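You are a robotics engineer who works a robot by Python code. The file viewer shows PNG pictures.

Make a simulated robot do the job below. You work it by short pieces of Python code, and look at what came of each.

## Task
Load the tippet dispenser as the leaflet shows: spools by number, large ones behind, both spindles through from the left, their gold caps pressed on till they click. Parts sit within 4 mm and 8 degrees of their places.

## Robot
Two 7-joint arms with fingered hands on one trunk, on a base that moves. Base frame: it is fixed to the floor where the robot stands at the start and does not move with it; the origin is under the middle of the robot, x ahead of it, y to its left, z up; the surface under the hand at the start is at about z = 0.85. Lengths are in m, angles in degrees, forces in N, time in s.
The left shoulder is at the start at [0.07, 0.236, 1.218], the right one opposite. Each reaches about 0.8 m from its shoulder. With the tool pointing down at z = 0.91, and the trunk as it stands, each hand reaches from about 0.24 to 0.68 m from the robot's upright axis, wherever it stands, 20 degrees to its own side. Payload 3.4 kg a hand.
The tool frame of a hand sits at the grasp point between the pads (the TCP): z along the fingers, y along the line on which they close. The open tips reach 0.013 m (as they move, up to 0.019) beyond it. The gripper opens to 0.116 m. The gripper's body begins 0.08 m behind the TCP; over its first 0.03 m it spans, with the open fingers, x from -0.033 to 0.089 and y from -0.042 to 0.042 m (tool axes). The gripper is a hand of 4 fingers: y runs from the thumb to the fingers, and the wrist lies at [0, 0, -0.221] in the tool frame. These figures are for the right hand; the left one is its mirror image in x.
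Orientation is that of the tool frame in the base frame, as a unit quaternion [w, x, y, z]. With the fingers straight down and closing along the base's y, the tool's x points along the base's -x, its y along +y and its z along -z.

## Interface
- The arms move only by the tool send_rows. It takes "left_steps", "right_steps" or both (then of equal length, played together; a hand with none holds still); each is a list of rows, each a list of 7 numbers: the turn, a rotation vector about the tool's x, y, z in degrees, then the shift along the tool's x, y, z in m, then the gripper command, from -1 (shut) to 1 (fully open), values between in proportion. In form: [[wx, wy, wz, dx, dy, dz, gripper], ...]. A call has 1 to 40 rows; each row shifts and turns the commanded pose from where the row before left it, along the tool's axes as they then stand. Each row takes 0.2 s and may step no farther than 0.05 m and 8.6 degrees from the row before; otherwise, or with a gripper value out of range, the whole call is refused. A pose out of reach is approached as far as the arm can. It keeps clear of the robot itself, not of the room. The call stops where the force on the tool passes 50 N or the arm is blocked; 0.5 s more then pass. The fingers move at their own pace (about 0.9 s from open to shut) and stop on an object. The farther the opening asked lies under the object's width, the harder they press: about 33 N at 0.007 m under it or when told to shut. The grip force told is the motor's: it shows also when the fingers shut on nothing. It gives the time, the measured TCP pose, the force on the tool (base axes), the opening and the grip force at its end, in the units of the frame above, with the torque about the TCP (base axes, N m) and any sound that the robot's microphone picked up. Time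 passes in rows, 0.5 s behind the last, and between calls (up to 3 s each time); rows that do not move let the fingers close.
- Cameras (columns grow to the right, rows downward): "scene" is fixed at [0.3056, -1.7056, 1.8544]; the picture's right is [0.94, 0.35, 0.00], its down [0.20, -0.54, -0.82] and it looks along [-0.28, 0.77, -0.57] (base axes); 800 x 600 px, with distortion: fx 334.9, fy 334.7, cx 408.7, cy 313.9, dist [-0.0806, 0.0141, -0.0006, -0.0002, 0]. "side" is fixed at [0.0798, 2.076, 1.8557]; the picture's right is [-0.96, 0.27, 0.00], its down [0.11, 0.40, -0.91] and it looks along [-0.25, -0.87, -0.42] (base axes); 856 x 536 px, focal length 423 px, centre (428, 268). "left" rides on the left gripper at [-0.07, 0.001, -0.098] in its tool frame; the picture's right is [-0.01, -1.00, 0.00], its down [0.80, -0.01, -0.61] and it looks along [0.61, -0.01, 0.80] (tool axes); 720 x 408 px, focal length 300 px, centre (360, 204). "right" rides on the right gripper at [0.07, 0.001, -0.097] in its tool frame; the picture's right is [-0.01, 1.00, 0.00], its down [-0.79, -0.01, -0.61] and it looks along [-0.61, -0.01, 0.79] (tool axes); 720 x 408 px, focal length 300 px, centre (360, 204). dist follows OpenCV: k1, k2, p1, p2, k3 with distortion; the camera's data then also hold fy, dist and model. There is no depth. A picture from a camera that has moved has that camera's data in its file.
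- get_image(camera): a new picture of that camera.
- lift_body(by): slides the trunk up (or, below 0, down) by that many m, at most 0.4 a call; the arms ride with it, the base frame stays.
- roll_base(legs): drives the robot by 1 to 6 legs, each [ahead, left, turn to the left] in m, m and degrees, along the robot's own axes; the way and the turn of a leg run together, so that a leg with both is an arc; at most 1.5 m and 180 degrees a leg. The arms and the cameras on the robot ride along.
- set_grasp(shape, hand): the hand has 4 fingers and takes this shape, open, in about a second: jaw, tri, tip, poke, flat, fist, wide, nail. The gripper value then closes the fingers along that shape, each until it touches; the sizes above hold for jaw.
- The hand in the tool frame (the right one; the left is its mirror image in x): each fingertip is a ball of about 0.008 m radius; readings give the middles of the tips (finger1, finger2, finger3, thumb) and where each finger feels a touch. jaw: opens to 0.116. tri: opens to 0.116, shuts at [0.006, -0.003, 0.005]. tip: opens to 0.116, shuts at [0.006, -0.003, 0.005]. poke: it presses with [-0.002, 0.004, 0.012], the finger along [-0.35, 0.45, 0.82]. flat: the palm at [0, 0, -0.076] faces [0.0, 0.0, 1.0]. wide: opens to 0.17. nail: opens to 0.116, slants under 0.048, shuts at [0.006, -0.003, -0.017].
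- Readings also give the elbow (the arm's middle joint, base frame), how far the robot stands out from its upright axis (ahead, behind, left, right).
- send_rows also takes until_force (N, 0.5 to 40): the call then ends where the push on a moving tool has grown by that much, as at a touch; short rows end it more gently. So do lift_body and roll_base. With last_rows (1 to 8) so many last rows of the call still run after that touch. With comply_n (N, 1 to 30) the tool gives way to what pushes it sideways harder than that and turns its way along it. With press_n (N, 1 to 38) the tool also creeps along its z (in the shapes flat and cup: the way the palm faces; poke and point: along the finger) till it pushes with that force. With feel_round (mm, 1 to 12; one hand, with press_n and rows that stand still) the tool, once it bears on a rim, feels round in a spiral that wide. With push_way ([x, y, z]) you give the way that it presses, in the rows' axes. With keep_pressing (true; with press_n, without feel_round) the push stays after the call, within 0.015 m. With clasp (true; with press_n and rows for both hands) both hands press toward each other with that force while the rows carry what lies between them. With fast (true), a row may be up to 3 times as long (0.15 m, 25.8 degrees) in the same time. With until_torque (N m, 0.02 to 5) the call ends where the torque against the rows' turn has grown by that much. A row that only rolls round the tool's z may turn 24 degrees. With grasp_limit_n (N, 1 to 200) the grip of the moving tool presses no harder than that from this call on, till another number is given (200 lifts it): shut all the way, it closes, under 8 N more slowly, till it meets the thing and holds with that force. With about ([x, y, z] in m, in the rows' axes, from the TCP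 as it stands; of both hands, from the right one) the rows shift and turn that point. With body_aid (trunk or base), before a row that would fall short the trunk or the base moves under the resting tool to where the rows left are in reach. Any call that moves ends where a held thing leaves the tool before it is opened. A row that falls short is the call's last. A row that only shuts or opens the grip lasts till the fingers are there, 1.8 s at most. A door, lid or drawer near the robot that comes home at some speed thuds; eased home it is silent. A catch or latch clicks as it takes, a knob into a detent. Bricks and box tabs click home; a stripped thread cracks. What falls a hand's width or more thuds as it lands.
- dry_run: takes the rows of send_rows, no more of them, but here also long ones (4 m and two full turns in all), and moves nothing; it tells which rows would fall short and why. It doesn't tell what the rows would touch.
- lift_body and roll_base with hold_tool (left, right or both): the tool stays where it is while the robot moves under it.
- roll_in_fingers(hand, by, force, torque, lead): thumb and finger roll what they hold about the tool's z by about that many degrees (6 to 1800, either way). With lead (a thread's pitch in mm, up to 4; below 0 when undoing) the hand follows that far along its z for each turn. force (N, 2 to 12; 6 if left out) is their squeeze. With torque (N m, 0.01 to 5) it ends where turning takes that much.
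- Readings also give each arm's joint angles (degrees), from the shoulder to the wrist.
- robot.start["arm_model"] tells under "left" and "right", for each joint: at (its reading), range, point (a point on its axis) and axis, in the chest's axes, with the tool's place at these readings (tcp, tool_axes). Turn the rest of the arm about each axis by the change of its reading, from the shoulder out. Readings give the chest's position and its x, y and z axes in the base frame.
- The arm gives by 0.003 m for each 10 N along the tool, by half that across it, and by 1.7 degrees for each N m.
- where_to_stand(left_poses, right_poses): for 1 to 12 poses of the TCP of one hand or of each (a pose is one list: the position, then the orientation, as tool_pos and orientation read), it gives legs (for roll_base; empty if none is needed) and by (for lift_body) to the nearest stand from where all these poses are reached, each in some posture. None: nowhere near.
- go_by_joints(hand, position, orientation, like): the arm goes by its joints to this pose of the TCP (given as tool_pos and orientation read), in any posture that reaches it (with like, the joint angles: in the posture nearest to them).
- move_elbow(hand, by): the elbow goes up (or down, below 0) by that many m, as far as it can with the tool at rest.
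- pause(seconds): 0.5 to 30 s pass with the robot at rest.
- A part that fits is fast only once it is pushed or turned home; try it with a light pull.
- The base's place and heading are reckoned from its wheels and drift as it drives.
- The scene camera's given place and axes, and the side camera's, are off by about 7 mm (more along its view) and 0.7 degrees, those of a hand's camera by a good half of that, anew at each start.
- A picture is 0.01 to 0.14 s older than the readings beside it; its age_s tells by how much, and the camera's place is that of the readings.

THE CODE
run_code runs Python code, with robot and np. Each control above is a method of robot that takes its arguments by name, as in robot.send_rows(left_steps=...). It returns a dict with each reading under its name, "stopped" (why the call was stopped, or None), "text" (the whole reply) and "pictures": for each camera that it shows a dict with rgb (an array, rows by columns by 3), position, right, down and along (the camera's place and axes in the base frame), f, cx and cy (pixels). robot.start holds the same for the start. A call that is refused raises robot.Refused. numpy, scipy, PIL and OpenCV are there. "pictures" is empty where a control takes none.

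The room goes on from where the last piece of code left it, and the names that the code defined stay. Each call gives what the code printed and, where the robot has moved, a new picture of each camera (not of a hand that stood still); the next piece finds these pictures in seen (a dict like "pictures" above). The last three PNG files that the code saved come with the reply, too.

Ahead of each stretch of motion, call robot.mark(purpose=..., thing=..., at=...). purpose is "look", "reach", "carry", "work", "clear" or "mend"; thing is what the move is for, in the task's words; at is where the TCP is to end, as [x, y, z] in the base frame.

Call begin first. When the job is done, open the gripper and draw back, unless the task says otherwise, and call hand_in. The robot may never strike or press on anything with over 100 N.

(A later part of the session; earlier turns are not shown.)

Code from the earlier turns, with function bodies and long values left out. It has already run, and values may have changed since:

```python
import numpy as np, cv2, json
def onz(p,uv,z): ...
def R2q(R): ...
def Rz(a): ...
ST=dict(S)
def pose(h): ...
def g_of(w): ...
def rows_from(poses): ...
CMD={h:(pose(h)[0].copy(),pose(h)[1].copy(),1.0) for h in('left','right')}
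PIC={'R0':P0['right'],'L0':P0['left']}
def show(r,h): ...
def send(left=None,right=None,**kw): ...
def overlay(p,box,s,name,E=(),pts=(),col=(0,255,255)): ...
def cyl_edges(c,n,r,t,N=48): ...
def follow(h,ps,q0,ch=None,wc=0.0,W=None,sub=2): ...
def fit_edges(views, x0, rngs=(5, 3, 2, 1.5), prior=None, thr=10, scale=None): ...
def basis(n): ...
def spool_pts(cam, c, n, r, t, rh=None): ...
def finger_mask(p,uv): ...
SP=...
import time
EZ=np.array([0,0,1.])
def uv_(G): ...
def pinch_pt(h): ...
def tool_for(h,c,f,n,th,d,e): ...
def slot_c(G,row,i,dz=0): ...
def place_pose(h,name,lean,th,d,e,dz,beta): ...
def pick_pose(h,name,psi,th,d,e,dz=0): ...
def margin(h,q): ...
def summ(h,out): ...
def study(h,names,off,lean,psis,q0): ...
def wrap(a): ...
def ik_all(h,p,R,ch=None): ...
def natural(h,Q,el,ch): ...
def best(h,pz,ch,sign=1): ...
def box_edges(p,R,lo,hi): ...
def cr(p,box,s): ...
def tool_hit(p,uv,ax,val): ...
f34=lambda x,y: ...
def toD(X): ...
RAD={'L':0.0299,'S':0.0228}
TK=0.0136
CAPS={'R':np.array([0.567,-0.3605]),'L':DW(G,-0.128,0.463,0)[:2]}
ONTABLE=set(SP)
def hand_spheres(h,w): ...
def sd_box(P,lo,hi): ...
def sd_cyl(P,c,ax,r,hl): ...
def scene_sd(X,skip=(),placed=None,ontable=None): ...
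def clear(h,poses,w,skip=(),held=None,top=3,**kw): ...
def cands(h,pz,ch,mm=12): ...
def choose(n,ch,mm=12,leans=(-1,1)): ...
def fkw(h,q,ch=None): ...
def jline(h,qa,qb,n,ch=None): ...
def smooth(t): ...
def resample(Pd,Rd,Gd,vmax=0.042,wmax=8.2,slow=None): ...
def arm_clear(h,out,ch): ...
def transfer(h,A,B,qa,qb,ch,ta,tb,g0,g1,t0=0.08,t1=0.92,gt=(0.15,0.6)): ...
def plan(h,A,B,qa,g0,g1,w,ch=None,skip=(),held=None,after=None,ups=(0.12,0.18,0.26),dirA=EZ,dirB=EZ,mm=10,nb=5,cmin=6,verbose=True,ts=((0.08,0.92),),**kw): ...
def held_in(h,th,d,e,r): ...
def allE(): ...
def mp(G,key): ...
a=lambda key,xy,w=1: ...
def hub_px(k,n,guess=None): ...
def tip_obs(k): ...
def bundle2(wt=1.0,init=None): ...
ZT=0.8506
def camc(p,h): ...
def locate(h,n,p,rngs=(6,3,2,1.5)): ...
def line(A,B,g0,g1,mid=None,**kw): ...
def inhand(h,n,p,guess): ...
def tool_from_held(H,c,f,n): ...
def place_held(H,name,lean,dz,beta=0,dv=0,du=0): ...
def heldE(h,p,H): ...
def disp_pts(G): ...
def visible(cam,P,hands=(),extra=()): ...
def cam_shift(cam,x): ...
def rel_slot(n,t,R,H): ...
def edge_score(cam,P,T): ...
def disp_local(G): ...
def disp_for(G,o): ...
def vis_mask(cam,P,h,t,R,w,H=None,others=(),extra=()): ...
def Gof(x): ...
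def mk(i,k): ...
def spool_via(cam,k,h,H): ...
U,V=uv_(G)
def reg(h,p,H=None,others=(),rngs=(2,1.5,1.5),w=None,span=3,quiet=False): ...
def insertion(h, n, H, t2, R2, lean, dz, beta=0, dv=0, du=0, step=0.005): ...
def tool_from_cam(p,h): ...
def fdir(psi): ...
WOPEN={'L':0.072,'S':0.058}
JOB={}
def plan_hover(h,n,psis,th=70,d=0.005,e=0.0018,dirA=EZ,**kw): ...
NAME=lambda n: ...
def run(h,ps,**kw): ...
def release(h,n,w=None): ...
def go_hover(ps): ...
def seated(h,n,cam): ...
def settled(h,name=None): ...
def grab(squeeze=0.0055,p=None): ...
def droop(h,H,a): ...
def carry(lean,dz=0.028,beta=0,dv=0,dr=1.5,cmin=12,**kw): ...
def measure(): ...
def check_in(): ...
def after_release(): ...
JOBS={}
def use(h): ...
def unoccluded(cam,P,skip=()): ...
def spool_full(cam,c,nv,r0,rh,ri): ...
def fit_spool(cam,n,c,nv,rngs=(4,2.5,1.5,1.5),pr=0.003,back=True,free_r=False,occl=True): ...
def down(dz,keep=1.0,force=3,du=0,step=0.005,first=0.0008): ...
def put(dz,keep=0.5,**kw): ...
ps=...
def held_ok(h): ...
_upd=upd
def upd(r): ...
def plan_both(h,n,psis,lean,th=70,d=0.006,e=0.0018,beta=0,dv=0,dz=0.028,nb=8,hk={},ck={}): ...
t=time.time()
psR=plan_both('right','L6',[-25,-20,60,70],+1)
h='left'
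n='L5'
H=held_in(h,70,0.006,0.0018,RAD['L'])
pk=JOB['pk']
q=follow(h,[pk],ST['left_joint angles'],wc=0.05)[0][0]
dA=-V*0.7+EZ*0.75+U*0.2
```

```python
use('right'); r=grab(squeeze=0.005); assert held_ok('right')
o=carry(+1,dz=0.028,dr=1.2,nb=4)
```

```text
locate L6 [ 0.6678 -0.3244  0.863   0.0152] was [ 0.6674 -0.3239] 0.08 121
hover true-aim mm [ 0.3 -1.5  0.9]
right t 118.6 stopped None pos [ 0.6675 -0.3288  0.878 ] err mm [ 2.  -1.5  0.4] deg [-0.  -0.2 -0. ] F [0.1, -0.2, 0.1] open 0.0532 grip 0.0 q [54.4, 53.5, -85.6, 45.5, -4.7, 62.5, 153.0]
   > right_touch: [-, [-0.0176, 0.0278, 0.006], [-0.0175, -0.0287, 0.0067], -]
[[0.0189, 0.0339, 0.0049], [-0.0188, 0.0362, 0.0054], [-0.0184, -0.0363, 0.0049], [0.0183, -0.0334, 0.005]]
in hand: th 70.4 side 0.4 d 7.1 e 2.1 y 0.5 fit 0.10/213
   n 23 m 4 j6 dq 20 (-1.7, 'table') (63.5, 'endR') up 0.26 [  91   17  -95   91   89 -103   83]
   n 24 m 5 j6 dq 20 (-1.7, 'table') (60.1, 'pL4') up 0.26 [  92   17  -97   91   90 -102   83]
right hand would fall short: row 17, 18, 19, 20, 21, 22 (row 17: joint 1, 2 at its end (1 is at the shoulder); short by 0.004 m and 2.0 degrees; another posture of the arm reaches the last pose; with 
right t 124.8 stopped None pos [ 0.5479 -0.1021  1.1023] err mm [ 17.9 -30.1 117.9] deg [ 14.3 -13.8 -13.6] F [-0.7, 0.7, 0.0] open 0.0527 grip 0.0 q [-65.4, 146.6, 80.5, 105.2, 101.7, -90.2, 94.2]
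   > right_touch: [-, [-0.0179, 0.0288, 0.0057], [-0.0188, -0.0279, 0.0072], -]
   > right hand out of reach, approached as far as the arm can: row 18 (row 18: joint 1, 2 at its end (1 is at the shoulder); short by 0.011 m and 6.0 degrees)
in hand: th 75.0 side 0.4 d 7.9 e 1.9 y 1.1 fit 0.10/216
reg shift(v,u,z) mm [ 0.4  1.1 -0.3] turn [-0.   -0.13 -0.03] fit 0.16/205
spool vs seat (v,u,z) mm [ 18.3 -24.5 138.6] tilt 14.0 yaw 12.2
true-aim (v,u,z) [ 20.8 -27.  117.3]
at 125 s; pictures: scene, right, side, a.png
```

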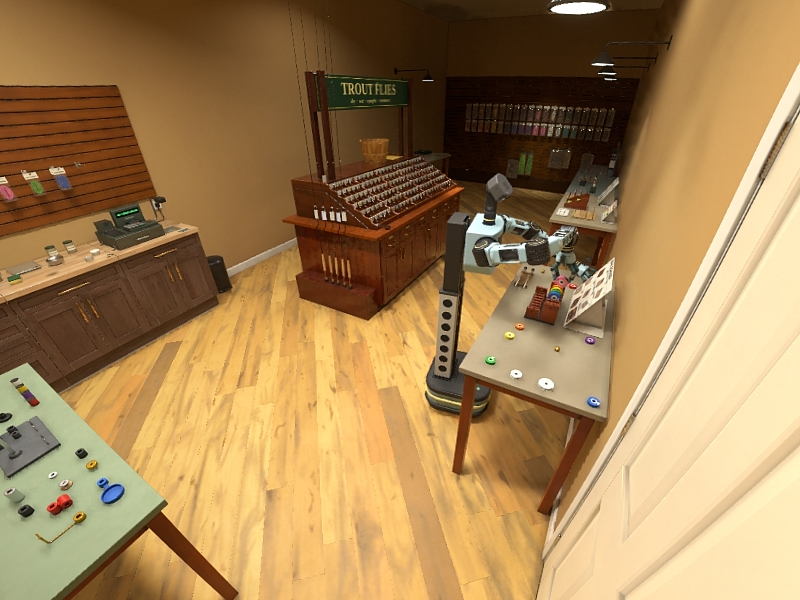

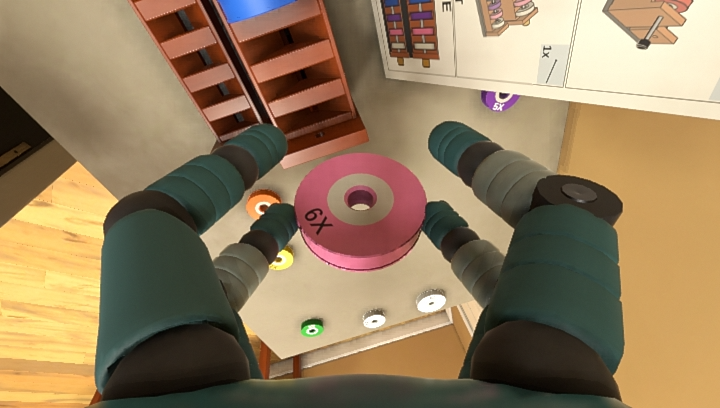

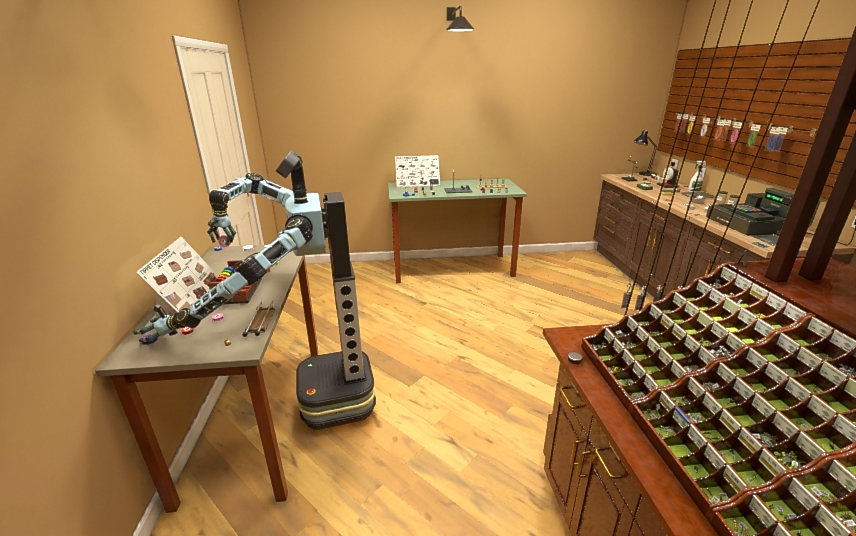

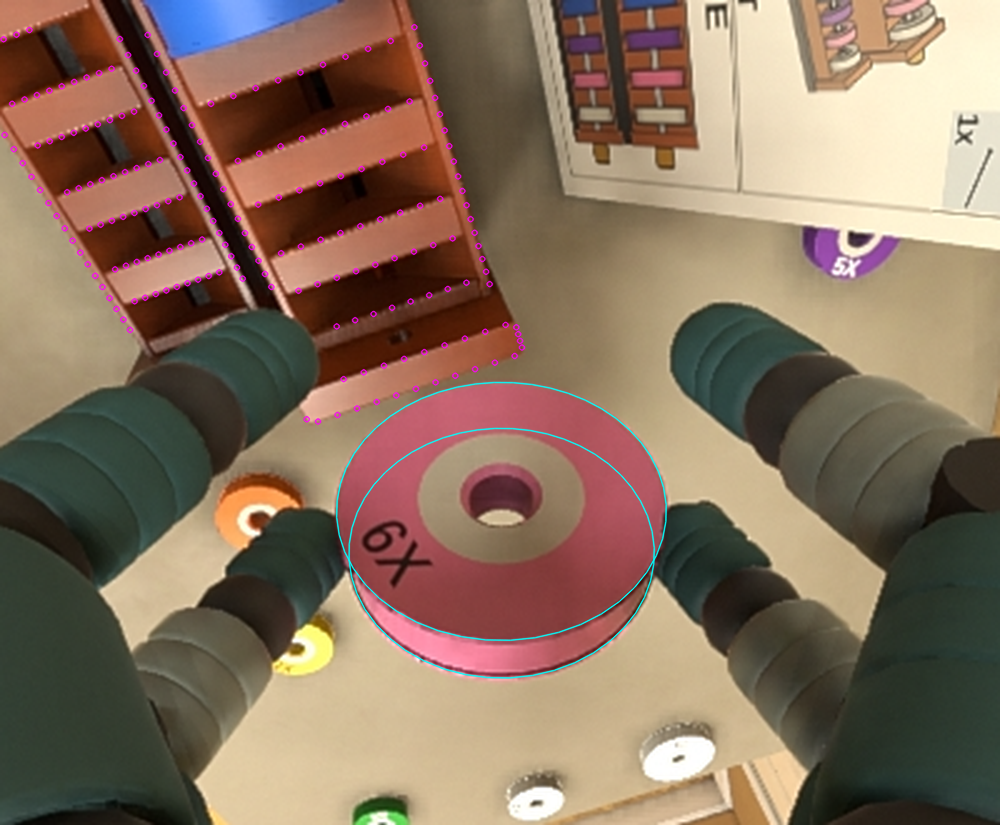

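```python
CMD['right']=(*pose('right'),CMD['right'][2]); H=JOB['H']; qa=np.array(ST['right_joint angles'])
print(r if False else ST['text'][-900:])
B=place_held(H,'L6',1,0.085); Q,el=ik_all('right',*B); m=margin('right',Q).min(1)
for q,e,mm in zip(Q,el,m):
    if mm>5 and -5<q[1]<120 and 40<q[0]<130 and q[5]<0:
        jl=jline('right',qa,q,30); P=np.array([p[0] for p in jl]); dev=np.linalg.norm(P-np.linspace(P[0],P[-1],30),axis=1).max()
        print(np.round(q),np.round(e,2),round(mm),'dev %.2f'%dev,'zmin %.3f'%P[:,2].min(),clear('right',jl,0.053,('L6',),H,top=2))
```

```text
_force: [-0.7, 0.7, 0.0]
right_torque: [0.0, -0.01, -0.01]
right_opening: 0.0527
right_grip_force: 0.0
right_shape: tip
right_fingertips: [[0.0189, 0.0339, 0.0049], [-0.0187, 0.0336, 0.0043], [-0.0188, -0.0343, 0.0052], [0.0188, -0.035, 0.005]]
right_touch: [-, [-0.0179, 0.0288, 0.0057], [-0.0188, -0.0279, 0.0072], -]
right_joint angles: [-65.4, 146.6, 80.5, 105.2, 101.7, -90.2, 94.2]
right_elbow: [0.3829, -0.364, 1.3168]
right hand out of reach, approached as far as the arm can: row 18 (row 18: joint 1, 2 at its end (1 is at the shoulder); short by 0.011 m and 6.0 degrees)
right joints allow a turn about the tool's z of: [70.0, -260.0]
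trunk travel left (down, up): [-0.726, 0.214]
robot x, y, heading: [0.088, -0.0015, -0.1]
stands out: [0.757, 0.263, 0.497, 0.426]
chest position: [0.0927, 0.002, 1.2196]
chest axes: [[1.0, -0.0003, -0.0032], [0.0003, 1.0, -0.0008], [0.0032, 0.0008, 1.0]]
[ 129.    8. -128.   93.  127.  -77.   72.] [ 0.39 -0.25  1.38] 19 dev 0.33 zmin 1.034 [(23.1, 'pL4'), (33.4, 'pL3')]
[ 126.   10. -125.   93.  123.  -80.   74.] [ 0.39 -0.26  1.37] 22 dev 0.34 zmin 1.035 [(23.3, 'pL4'), (33.3, 'endR')]
[ 124.   12. -122.   93.  120.  -82.   75.] [ 0.4  -0.26  1.36] 25 dev 0.34 zmin 1.033 [(24.5, 'pL4'), (29.5, 'endR')]
[ 121.   13. -119.   93.  117.  -84.   77.] [ 0.4  -0.27  1.35] 28 dev 0.34 zmin 1.029 [(24.7, 'pL4'), (25.9, 'endR')]
[ 118.   15. -116.   93.  114.  -87.   78.] [ 0.41 -0.28  1.34] 28 dev 0.35 zmin 1.025 [(22.0, 'endR'), (26.6, 'pL4')]
[ 115.   16. -113.   93.  111.  -89.   79.] [ 0.41 -0.28  1.33] 26 dev 0.35 zmin 1.021 [(18.5, 'endR'), (30.3, 'pL4')]
[ 112.   17. -109.   93.  109.  -92.   80.] [ 0.41 -0.29  1.31] 23 dev 0.36 zmin 1.017 [(15.4, 'endR'), (34.6, 'pL4')]
[ 109.   18. -106.   93.  106.  -95.   81.] [ 0.42 -0.29  1.3 ] 20 dev 0.36 zmin 1.013 [(12.1, 'endR'), (39.7, 'pL4')]
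[ 106.   19. -102.   93.  103.  -97.   81.] [ 0.42 -0.29  1.29] 18 dev 0.37 zmin 1.009 [(9.9, 'endR'), (39.1, 'rear')]
[ 103.   19.  -98.   93.  100. -100.   82.] [ 0.42 -0.3   1.28] 15 dev 0.37 zmin 1.004 [(7.2, 'endR'), (35.8, 'rear')]
[ 100.   20.  -95.   93.   97. -103.   82.] [ 0.42 -0.3   1.26] 12 dev 0.37 zmin 1.000 [(6.1, 'endR'), (35.5, 'rear')]
[  97.   20.  -91.   93.   94. -106.   83.] [ 0.43 -0.3   1.25] 9 dev 0.38 zmin 0.996 [(4.3, 'endR'), (32.5, 'rear')]
[  93.   20.  -87.   93.   92. -108.   83.] [ 0.43 -0.3   1.24] 7 dev 0.38 zmin 0.992 [(3.0, 'endR'), (32.2, 'rear')]
at 125 s; pictures: none, as the robot has not moved
```

```python
B=place_held(H,'L6',1,0.115); Q,el=ik_all('right',*B); m=margin('right',Q).min(1)
Qs=[q for q,mm in zip(Q,m) if mm>14 and -5<q[1]<120 and 40<q[0]<135 and q[5]<0]
p,R,g=CMD['right']; res=[]
for dx in(0,-0.05,-0.1):
  for dy in(-0.1,-0.15,-0.2,-0.25):
    for yaw in(0,-20,-40):
        M=(p+[dx,dy,0.02],Rz(yaw)@R); ps=line(CMD['right'],M,g,g); o=follow('right',ps,qa,wc=0.05); qm=o[-1][0]
        if o[-1][1]>0.002: continue
        best=None
        for q in Qs[::2]:
            jl=jline('right',qm,q,20); P=np.array([x[0] for x in jl]); d=P[-1]-P[0]; t=np.clip((P-P[0])@d/(d@d),0,1); dev=np.linalg.norm(P-P[0]-t[:,None]*d,axis=1).max(); ln=np.linalg.norm(np.diff(P,axis=0),axis=1).sum()
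            if best is None or dev<best[0]: best=(dev,ln,P[:,2].min(),q,clear('right',jl,0.053,('L6',),H,top=1))
        res.append((best[1]+np.hypot(dx,dy),dx,dy,yaw,qm,best))
for tot,dx,dy,yaw,qm,b in sorted(res,key=lambda x:x[0])[:40]:
    if b[0]<0.17: print('%.2f'%tot,dx,dy,yaw,np.round(qm),'dev %.2f zmin %.3f'%(b[0],b[2]),np.round(b[3]),b[4])
```

```text
0.60 -0.1 -0.15 0 [-40. 109.  64. 133. 107. -95.  83.] dev 0.06 zmin 1.066 [ 119.   16. -111.   92.  114.  -92.   77.] [(54.6, 'pL4')]
0.60 -0.1 -0.15 -20 [-39. 113.  62. 131. 108. -96. 104.] dev 0.07 zmin 1.066 [ 119.   16. -111.   92.  114.  -92.   77.] [(55.2, 'pL4')]
0.61 -0.1 -0.2 0 [ -38.   99.   62.  132.  103. -101.   74.] dev 0.05 zmin 1.065 [ 113.   18. -104.   92.  109.  -97.   79.] [(55.2, 'pL4')]
0.61 -0.1 -0.2 -20 [ -36.  103.   60.  131.  103. -101.   95.] dev 0.05 zmin 1.062 [ 113.   18. -104.   92.  109.  -97.   79.] [(56.0, 'endR')]
0.63 -0.1 -0.15 -40 [-38. 116.  60. 129. 110. -97. 123.] dev 0.07 zmin 1.064 [ 124.   14. -118.   92.  120.  -87.   75.] [(55.1, 'pL4')]
0.64 -0.1 -0.2 -40 [ -36.  106.   57.  129.  105. -102.  115.] dev 0.05 zmin 1.065 [ 119.   16. -111.   92.  114.  -92.   77.] [(55.2, 'pL4')]
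0.65 -0.1 -0.1 0 [-43. 120.  68. 132. 110. -91.  92.] dev 0.09 zmin 1.062 [ 130.   11. -124.   92.  126.  -83.   72.] [(51.0, 'pL4')]
0.66 -0.1 -0.1 -20 [-42. 123.  66. 130. 112. -92. 112.] dev 0.10 zmin 1.062 [ 130.   11. -124.   92.  126.  -83.   72.] [(51.7, 'pL4')]
0.68 -0.1 -0.25 -20 [ -35.   94.   59.  128.   98. -107.   85.] dev 0.05 zmin 1.055 [ 113.   18. -104.   92.  109.  -97.   79.] [(51.6, 'endR')]
0.68 -0.1 -0.25 0 [ -36.   91.   61.  129.   98. -106.   64.] dev 0.05 zmin 1.059 [ 113.   18. -104.   92.  109.  -97.   79.] [(54.7, 'pL4')]
0.69 -0.05 -0.2 0 [-41. 108.  60. 121. 102. -95.  70.] dev 0.06 zmin 1.060 [ 124.   14. -118.   92.  120.  -87.   75.] [(50.3, 'pL4')]
0.70 -0.05 -0.2 -20 [-40. 111.  58. 120. 103. -96.  91.] dev 0.07 zmin 1.057 [ 124.   14. -118.   92.  120.  -87.   75.] [(50.4, 'pL4')]
0.70 -0.05 -0.15 0 [-45. 116.  64. 122. 105. -92.  79.] dev 0.09 zmin 1.061 [ 130.   11. -124.   92.  126.  -83.   72.] [(49.6, 'pL4')]
0.70 -0.1 -0.1 -40 [-41. 126.  63. 128. 114. -92. 131.] dev 0.10 zmin 1.059 [ 134.    7. -130.   92.  133.  -78.   68.] [(49.8, 'pL4')]
0.70 -0.1 -0.25 -40 [ -33.   97.   56.  126.  100. -107.  106.] dev 0.05 zmin 1.058 [ 119.   16. -111.   92.  114.  -92.   77.] [(54.5, 'pL4')]
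0.70 -0.05 -0.2 -40 [-39. 115.  56. 118. 105. -97. 110.] dev 0.07 zmin 1.055 [ 124.   14. -118.   92.  120.  -87.   75.] [(50.7, 'pL4')]
0.70 -0.05 -0.15 -20 [-44. 119.  62. 120. 106. -93.  99.] dev 0.10 zmin 1.062 [ 130.   11. -124.   92.  126.  -83.   72.] [(50.4, 'pL4')]
0.72 -0.05 -0.25 0 [-38. 101.  58. 118.  98. -98.  61.] dev 0.06 zmin 1.046 [ 119.   16. -111.   92.  114.  -92.   77.] [(46.7, 'endR')]
0.73 -0.05 -0.1 0 [-47. 125.  67. 121. 108. -89.  86.] dev 0.13 zmin 1.059 [ 134.    7. -130.   92.  133.  -78.   68.] [(47.3, 'pL4')]
0.74 -0.05 -0.1 -20 [-47. 128.  66. 119. 109. -90. 106.] dev 0.14 zmin 1.059 [ 134.    7. -130.   92.  133.  -78.   68.] [(48.0, 'pL4')]
0.75 -0.05 -0.15 -40 [-42. 123.  59. 118. 109. -94. 118.] dev 0.10 zmin 1.059 [ 134.    7. -130.   92.  133.  -78.   68.] [(48.3, 'pL4')]
0.75 -0.05 -0.1 -40 [-45. 132.  63. 117. 112. -91. 125.] dev 0.15 zmin 1.060 [ 134.    7. -130.   92.  133.  -78.   68.] [(48.6, 'pL4')]
0.75 -0.05 -0.25 -20 [-38. 104.  56. 117.  99. -99.  82.] dev 0.06 zmin 1.049 [ 124.   14. -118.   92.  120.  -87.   75.] [(49.0, 'endR')]
0.75 -0.05 -0.25 -40 [ -37.  107.   53.  115.  100. -100.  102.] dev 0.07 zmin 1.045 [ 124.   14. -118.   92.  120.  -87.   75.] [(48.8, 'endR')]
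0.81 0 -0.15 0 [-48. 124.  63. 110. 105. -89.  73.] dev 0.13 zmin 1.059 [ 134.    7. -130.   92.  133.  -78.   68.] [(46.1, 'pL4')]
0.82 0 -0.15 -20 [-48. 127.  61. 109. 106. -90.  93.] dev 0.14 zmin 1.059 [ 134.    7. -130.   92.  133.  -78.   68.] [(46.7, 'pL4')]
0.83 0 -0.15 -40 [-47. 130.  59. 106. 108. -91. 112.] dev 0.15 zmin 1.058 [ 134.    7. -130.   92.  133.  -78.   68.] [(47.4, 'pL4')]
0.84 0 -0.2 0 [-46. 117.  60. 110. 102. -91.  66.] dev 0.10 zmin 1.053 [ 134.    7. -130.   92.  133.  -78.   68.] [(45.8, 'pL4')]
0.84 0 -0.25 0 [-42. 111.  56. 107. 100. -92.  58.] dev 0.08 zmin 1.039 [ 130.   11. -124.   92.  126.  -83.   72.] [(42.9, 'endR')]
0.84 0 -0.2 -20 [-45. 120.  58. 108. 103. -92.  86.] dev 0.10 zmin 1.050 [ 134.    7. -130.   92.  133.  -78.   68.] [(46.4, 'pL4')]
0.85 0 -0.25 -20 [-42. 114.  54. 106. 101. -93.  78.] dev 0.09 zmin 1.036 [ 130.   11. -124.   92.  126.  -83.   72.] [(43.9, 'endR')]
0.85 0 -0.2 -40 [-45. 123.  57. 105. 105. -93. 105.] dev 0.11 zmin 1.047 [ 134.    7. -130.   92.  133.  -78.   68.] [(47.1, 'pL4')]
0.89 0 -0.25 -40 [-42. 117.  53. 103. 102. -95.  98.] dev 0.09 zmin 1.037 [ 134.    7. -130.   92.  133.  -78.   68.] [(43.8, 'endR')]
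at 125 s; pictures: none, as the robot has not moved
```

```python
_send=send
def send(left=None,right=None,**kw):
    r=_send(left=left,right=right,**kw)
    for h,ps in(('left',left),('right',right)):
        if ps is not None and 'out of reach' in r['text'] and np.linalg.norm(pose(h)[0]-ps[-1][0])>0.006:
            CMD[h]=(*pose(h),ps[-1][2]); raise RuntimeError('fell short')
    return r
def by_joints(h,B,like):
    r=upd(robot.go_by_joints(hand=h,position=B[0].tolist(),orientation=R2q(B[1]),like=[float(x) for x in like])); CMD[h]=(B[0],B[1],CMD[h][2]); show(r,h); return r
M=(p+[-0.09,-0.15,0.02],R); ps=line(CMD['right'],M,g,g)
robot.mark(purpose='mend',thing=NAME('L6'),at=B[0].tolist())
r=run('right',ps); qm=np.array(ST['right_joint angles']); qt=np.array([119,16,-111,92,114,-92,77.])
jl=jline('right',qm,qt,20); print(np.array([x[0] for x in jl[::3]]),clear('right',jl,0.053,('L6',),H))
assert clear('right',jl,0.053,('L6',),H)[0][0]>35
r=by_joints('right',B,qt); o=measure()
```

```text
right t 127.0 stopped None pos [ 0.4568 -0.2553  1.1205] err mm [-1.1 -3.2 -1.8] deg [ 0.5 -0.2  0.3] F [-1.3, 0.8, -0.7] open 0.0526 grip 0.1 q [-40.2, 110.0, 63.0, 131.8, 106.2, -94.0, 82.4]
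   > right_touch: [-, [-0.0181, 0.0289, 0.0061], [-0.0174, -0.0282, 0.0071], -]
[[ 0.4543 -0.2537  1.1204]
 [ 0.4618 -0.3121  1.1138]
 [ 0.4755 -0.2997  1.0889]
 [ 0.4975 -0.2212  1.0773]
 [ 0.5013 -0.1176  1.0834]
 [ 0.4897 -0.0465  1.079 ]
 [ 0.5113 -0.0509  1.0699]] [(56.0, 'pL4'), (69.1, 'endR'), (70.0, 'pL3')]
right t 131.1 stopped None pos [ 0.531  -0.0739  1.0741] err mm [ 1.6 -1.9  0.7] deg [ 0.2  0.1 -0.2] F [-0.4, -0.1, -0.7] open 0.0527 grip 0.0 q [118.2, 16.4, -110.6, 92.6, 113.9, -92.6, 78.1]
   > heard: thud
in hand: th 77.0 side 6.5 d 5.0 e -0.5 y 1.2 fit 0.35/40
reg shift(v,u,z) mm [-0.4  0.2  0.1] turn [-0.05  0.    0.11] fit 0.20/202
spool vs seat (v,u,z) mm [ -0.6   1.8 118. ] tilt -1.8 yaw 6.3
true-aim (v,u,z) [-0.6 -0.3  0.2]
at 131 s; pictures: scene, right, side, a.png
```

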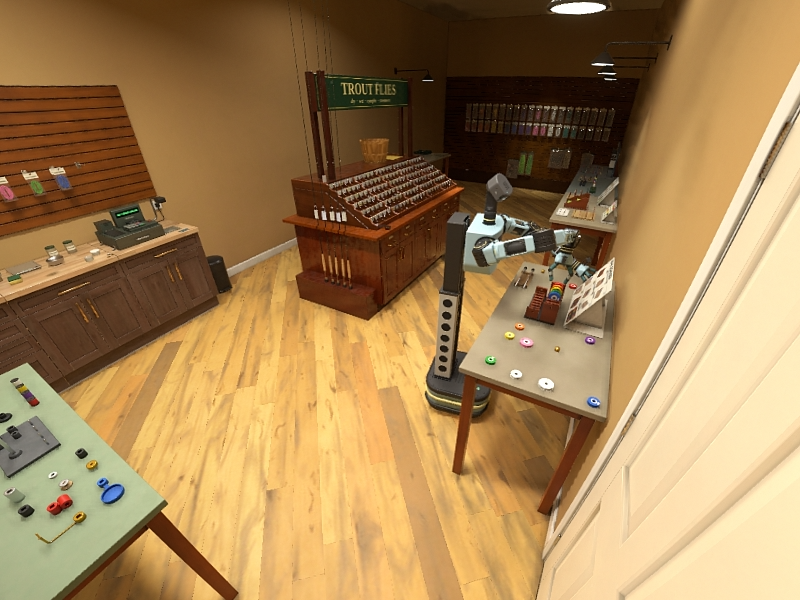

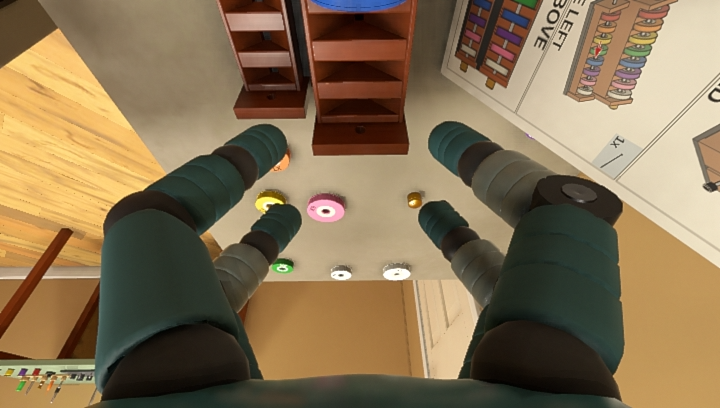

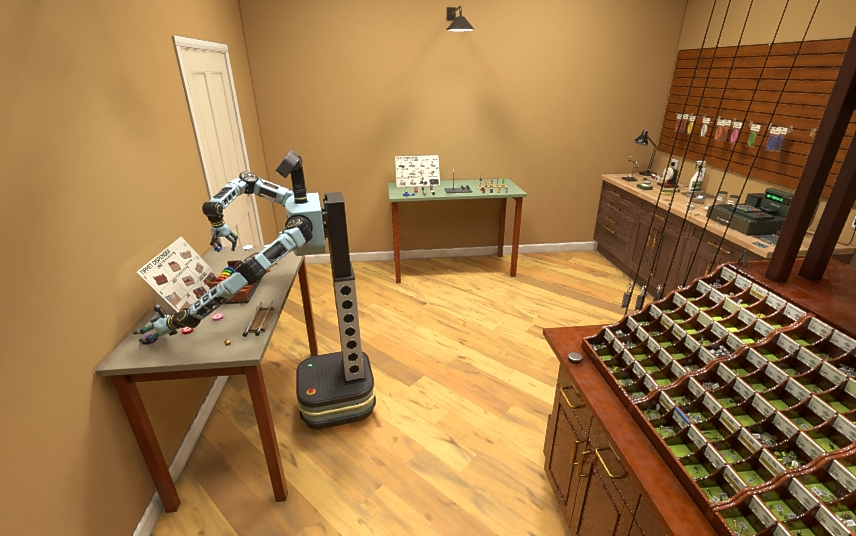

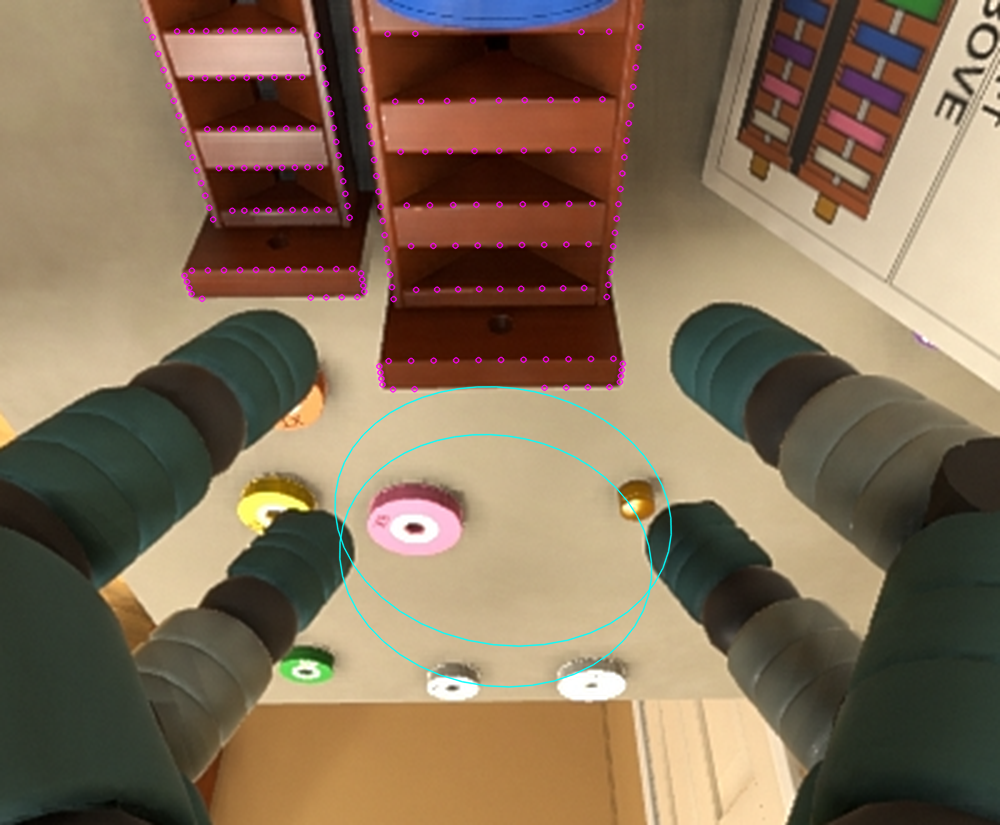

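```python
p=PIC['pre']; cam=camc(p,'right'); SP['L6']=tuple(onz(cam,(160+414/2.5,527/2.5),ZT+TK)[:2]); x=locate('right','L6',p); SP['L6']=tuple(x[:2]); ONTABLE.add('L6')
overlay(cam,(220,120,480,300),5,'a.png',allE()+cyl_edges(np.array([*CAPS['R'],ZT+0.011]),EZ,0.0095,0.022))
_plan=plan
def robust(h,ps,qa,after=None):
    ends=[];worst=0;mm=99;dq=0
    for wc,W in((0.0,None),(0.05,None),(0.2,None),(0.05,np.array([1,1,1,1,2,2,2.])),(0.05,np.array([1.5,1,1.5,1,1,1,1.]))):
        o=follow(h,ps+([after] if after is not None else []),qa,wc=wc,W=W); u=summ(h,o); ends.append(o[-1][0]); worst=max(worst,u['err']); mm=min(mm,u['m']); dq=max(dq,u['dq'])
    return worst,mm,dq,np.ptp(np.array(ends),axis=0).max()
def plan(h,A,B,qa,*a,verbose=True,**kw):
    rr=_plan(h,A,B,qa,*a,verbose=False,**kw); out=[]
    for r in rr[:5]:
        e,mm,dq,sp=robust(h,r['ps'],qa,kw.get('after')); r['rob']=(round(e*1e3,1),round(mm),round(dq),round(sp))
        r['cost']+=(30 if e>0.003 else 0)+max(0,sp-35)*0.3+max(0,dq-15)*0.6; out.append(r)
    out.sort(key=lambda r:r['cost'])
    if verbose:
        for r in out[:2]: print('   n',r['n'],'m %.0f j%d'%(r['m'],r['j']),'rob',r['rob'],r['cl'],r['clm'],'up',r['up'],np.round(r['q']).astype(int))
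    return out
h='right'; n='L6'; H=held_in(h,70,0.004,0.0018,RAD['L']); B=place_held(droop(h,H,2),n,1,0.028); B2=place_held(droop(h,H,2),n,1,0.008)
for psi in(50,70,90,110):
    pk=pick_pose(h,n,psi,70,0.004,0.0018); c=clear(h,[pk],0.072,skip=(n,),top=2); hov=(pk[0]+[0,0,0.028]-0.006*fdir(psi),pk[1]); print('psi',psi,c)
    rr=plan(h,CMD[h],hov,ST['right_joint angles'],0,0,0.072,after=pk,nb=4,cmin=14,ups=((0.0,0.12),(0.05,0.18)))
    if rr: print('  carry'); plan(h,pk,B,rr[0]['qend'],0,0,0.053,skip=(n,),held=H,after=B2,nb=5,cmin=12,ups=(0.12,0.16,0.2),ts=((0.08,0.92),(0.25,0.92)))
```

```text
locate L6 [ 0.4264 -0.3528  0.8642  0.0055] was [ 0.4264 -0.3513] 0.09 111
psi 50 [(0.4, 'S2'), (6.1, 'table')]
psi 70 [(6.1, 'table'), (11.4, 'S2')]
psi 90 [(6.1, 'table'), (18.9, 'S2')]
psi 110 [(6.1, 'table'), (32.0, 'S2')]
   n 17 m 9 j5 rob (np.float64(0.0), 5, 11, 29) (19.6, 'L6') (48.7, 'endR') up (0.0, 0.12) [  60   70  -97   61  154 -101  -45]
   n 17 m 9 j5 rob (np.float64(0.0), 5, 12, 28) (19.6, 'L6') (49.7, 'endR') up (0.0, 0.12) [  60   70  -97   61  154 -101  -45]
  carry
   n 19 m 10 j5 rob (np.float64(0.0), 9, 12, 14) (-0.0, 'table') (29.1, 'endR') up 0.12 [ 101   15 -108   91   98  -93   83]
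   n 19 m 9 j6 rob (np.float64(0.0), 7, 12, 14) (-0.0, 'table') (29.7, 'endR') up 0.12 [ 102   15 -108   91   99  -93   83]
at 131 s; pictures: a.png
```

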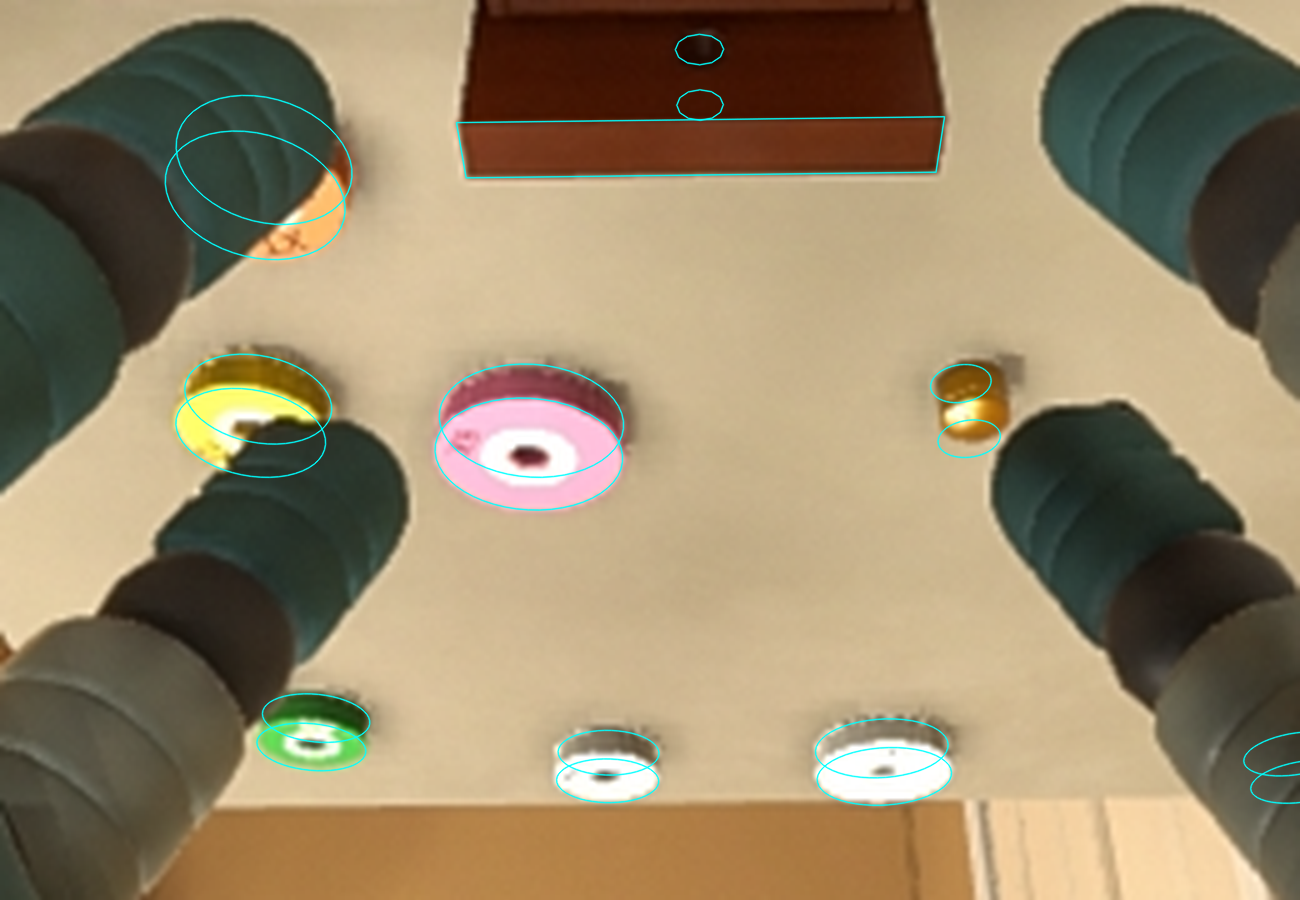

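```python
CAPS['R']=CAPS['R']+[0.002,0]
ps=plan_both('right','L6',[108,115,122],+1,d=0.004,nb=3,hk=dict(ups=((0.0,0.12),(0.05,0.18))),ck=dict(ups=(0.12,0.16)))
h,n=JOB['h'],JOB['n']; robot.mark(purpose='mend',thing=NAME(n),at=JOB['pk'][0].tolist()); r=run(h,ps)
r=grab(squeeze=0.0062); assert held_ok('right')
```

```text
psi 108 (30.6, 'S2') go n 17 m 8 j5 (48.1, 'endR') [ 55  68 -96  58 156 -98 -48] | carry n 19 m 9 j6 [ 101   15 -108   91   99  -93   83]
 psi 115 (35.8, 'S2') go n 17 m 10 j6 (50.2, 'endR') [  57   63  -97   53  151 -104  -50] | carry n 19 m 8 j6 [ 103   15 -109   91  100  -92   82]
 psi 122 (39.6, 'S2') go n 17 m 5 j6 (46.9, 'endR') [  59   58  -99   48  148 -109  -53] | carry n 19 m 6 j6 [ 104   14 -111   91  101  -91   82]
chose 115 17
right t 135.7 stopped None pos [ 0.4302 -0.362   0.9069] err mm [ 0.3 -1.8  0.1] deg [-0.1  0.1  0.3] F [-0.2, -0.7, -0.3] open 0.0715 grip 0.0 q [65.1, 66.7, -103.6, 58.8, 153.4, -103.8, -47.6]
locate L6 [ 0.4253 -0.3552  0.8632  0.0153] was [ 0.4264 -0.3528] 0.1 122
hover true-aim mm [-1.5 -1.8  0.1]
right t 138.0 stopped None pos [ 0.4259 -0.3566  0.8784] err mm [-1.1 -0.4  0.3] deg [-0.2  0.1  0.1] F [-0.1, 0.2, -0.5] open 0.0534 grip 0.1 q [63.8, 63.1, -108.0, 54.9, 155.9, -102.2, -51.7]
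   > right_touch: [-, [-0.0181, 0.0297, 0.006], [-0.0177, -0.028, 0.0073], -]
[[0.0192, 0.0327, 0.0041], [-0.0194, 0.0364, 0.0053], [-0.0181, -0.0361, 0.005], [0.0187, -0.0336, 0.0055]]
in hand: th 69.9 side 0.1 d 4.2 e 3.1 y 0.8 fit 0.11/217
at 138 s; pictures: scene, right, side, a.png
```

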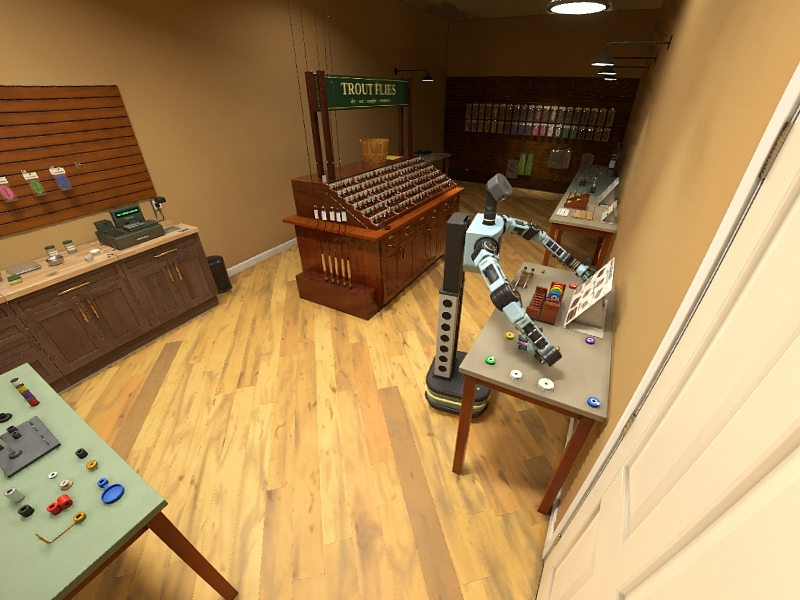

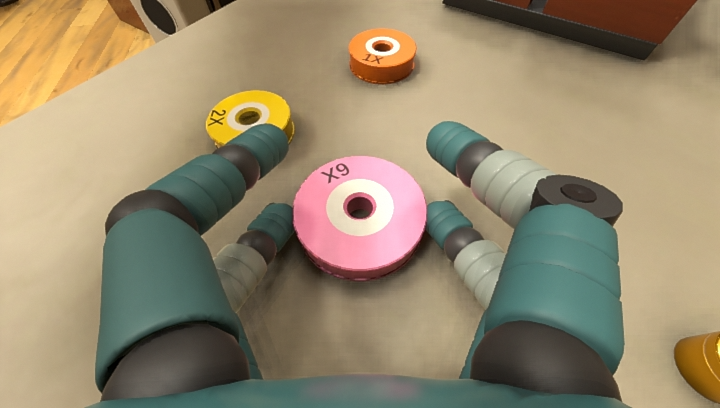

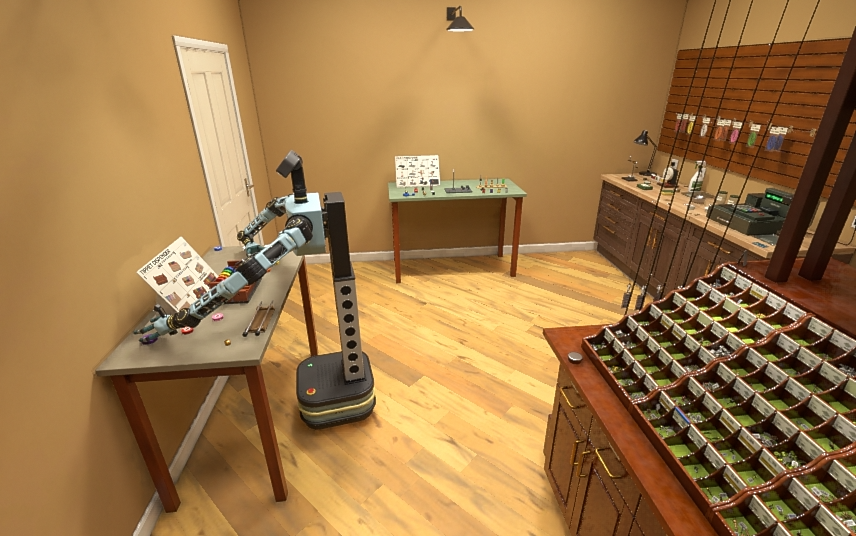

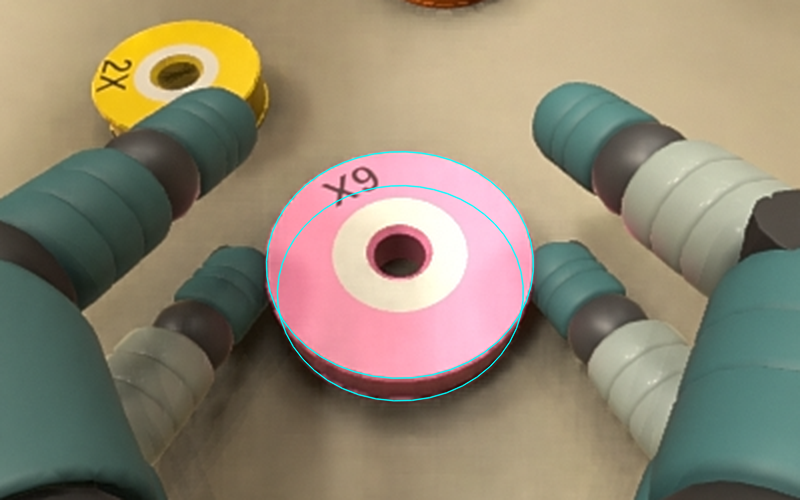

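```python
o=carry(+1,dz=0.028,dr=1.2,nb=4,ups=(0.12,0.16)); assert held_ok('right')
```

```text
n 19 m 9 j5 rob (np.float64(0.0), 8, 12, 15) (-2.0, 'table') (28.9, 'endR') up 0.12 [ 105   13 -112   90  102  -90   82]
   n 19 m 8 j6 rob (np.float64(0.0), 6, 12, 15) (-2.0, 'table') (29.7, 'endR') up 0.12 [ 105   12 -113   90  103  -90   82]
right t 143.3 stopped None pos [ 0.5302 -0.0707  0.9814] err mm [0.2 0.3 0. ] deg [-0.2  0.4 -0. ] F [0.0, 0.1, -0.5] open 0.0525 grip 0.1 q [107.9, 11.3, -115.8, 90.3, 105.9, -87.6, 81.6]
   > right_touch: [-, [-0.0181, 0.0284, 0.0057], [-0.018, -0.0293, 0.0066], -]
in hand: th 70.0 side -0.0 d 4.8 e 3.4 y 0.9 fit 0.10/217
reg shift(v,u,z) mm [-0.1  0.5 -0.8] turn [-0.16  0.01  0.02] fit 0.23/112
spool vs seat (v,u,z) mm [-0.3  0.6 27.4] tilt 0.8 yaw -0.1
true-aim (v,u,z) [-0.4  0.8 -0. ]
at 143 s; pictures: scene, right, side, a.png
```

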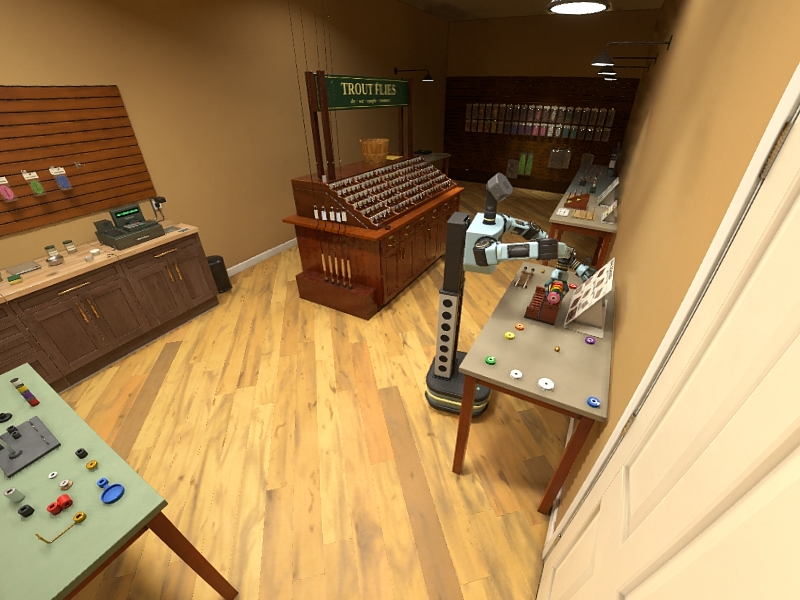

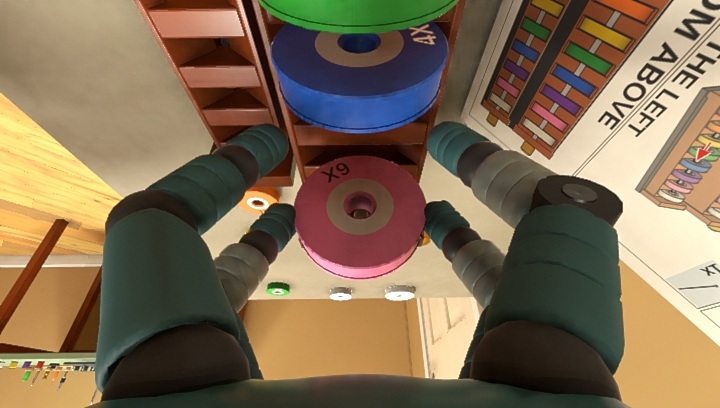

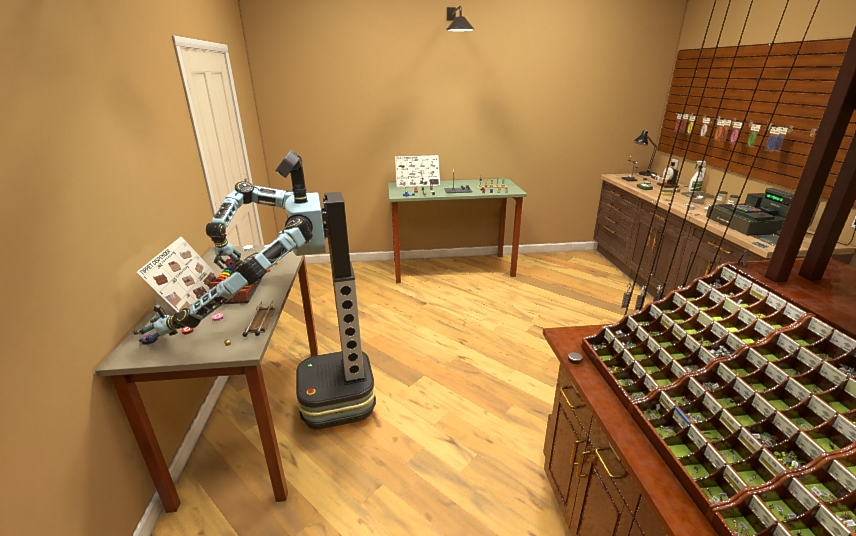

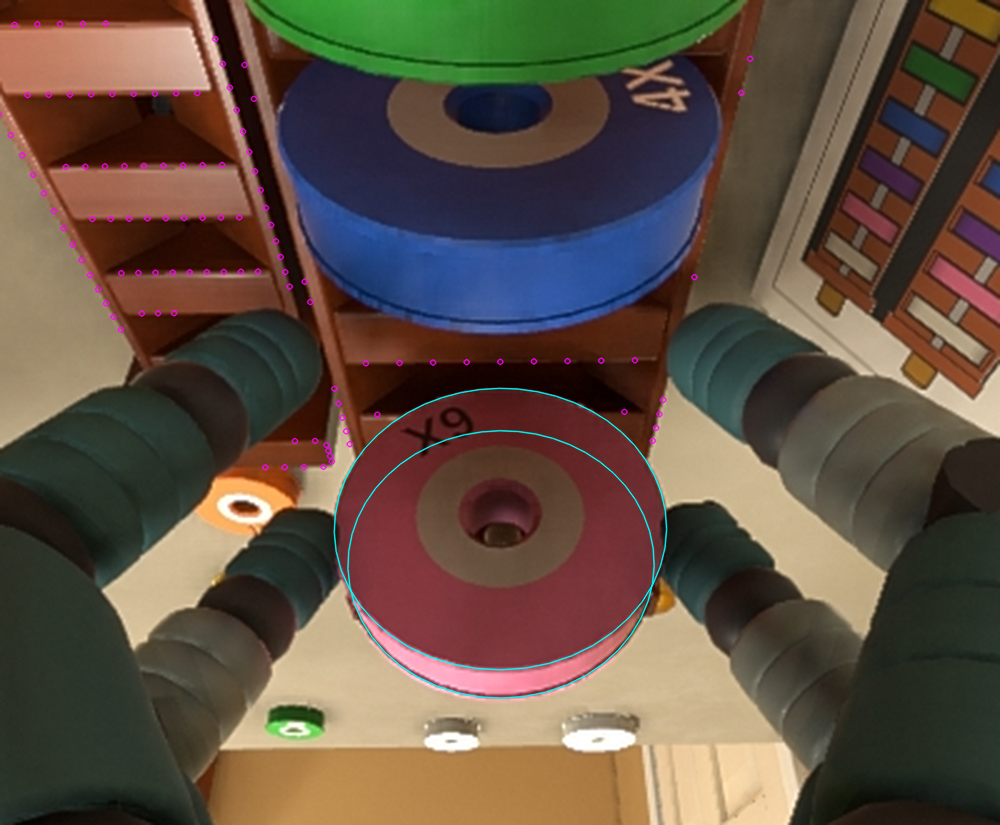

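```python
ok=put(0.010,keep=0.5)
if ok: psR=plan_both('right','L7',[-40,20,28,36],-1,d=0.004,nb=6)
```

```text
clear [(4.0, 'rear'), (6.2, 'pL4'), (32.3, 'pL3')] shift [  0.2  -0.4 -17.4]
right t 144.9 stopped None pos [ 0.5298 -0.0725  0.9643] err mm [-0.4 -1.   0.3] deg [0.1 0.3 0. ] F [0.8, -0.5, -0.4] open 0.0524 grip 0.2 q [106.0, 10.7, -116.9, 89.9, 104.3, -86.4, 82.3]
   > right_touch: [-, [-0.0182, 0.0293, 0.0064], [-0.0183, -0.0289, 0.0063], -]
reg shift(v,u,z) mm [ 0.5  0.1 -1. ] turn [-0.2  -0.02 -0.04] fit 0.21/97
spool vs seat (v,u,z) mm [-0.5 -1.1 10.7] tilt 0.4 yaw -0.1
slip in fingers (v,u,z) mm [-0.4  0.1 -0. ] 0.16 87
right t 146.1 stopped None pos [ 0.5298 -0.0725  0.9645] err mm [-0.4 -1.   0.5] deg [0.1 0.3 0. ] F [0.0, 0.3, 0.9] open 0.0682 grip 0.1 q [106.1, 10.7, -116.9, 89.9, 104.3, -86.4, 82.3]
L6 seat offset (v,u,z) mm [-0.1  2.4  0.6] 0.34 43
 psi -40 (14.8, 'S7') go n 27 m 7 j5 (32.5, 'endR') [  46   90 -100  100  152   54   51] | carry n 38 m 7 j2 [-45 140  32 118 -55  39  54]
 psi 20 no way
 psi 28 no way
 psi 36 no way
chose -40 27
at 146 s; pictures: scene, right, side, a.png
```

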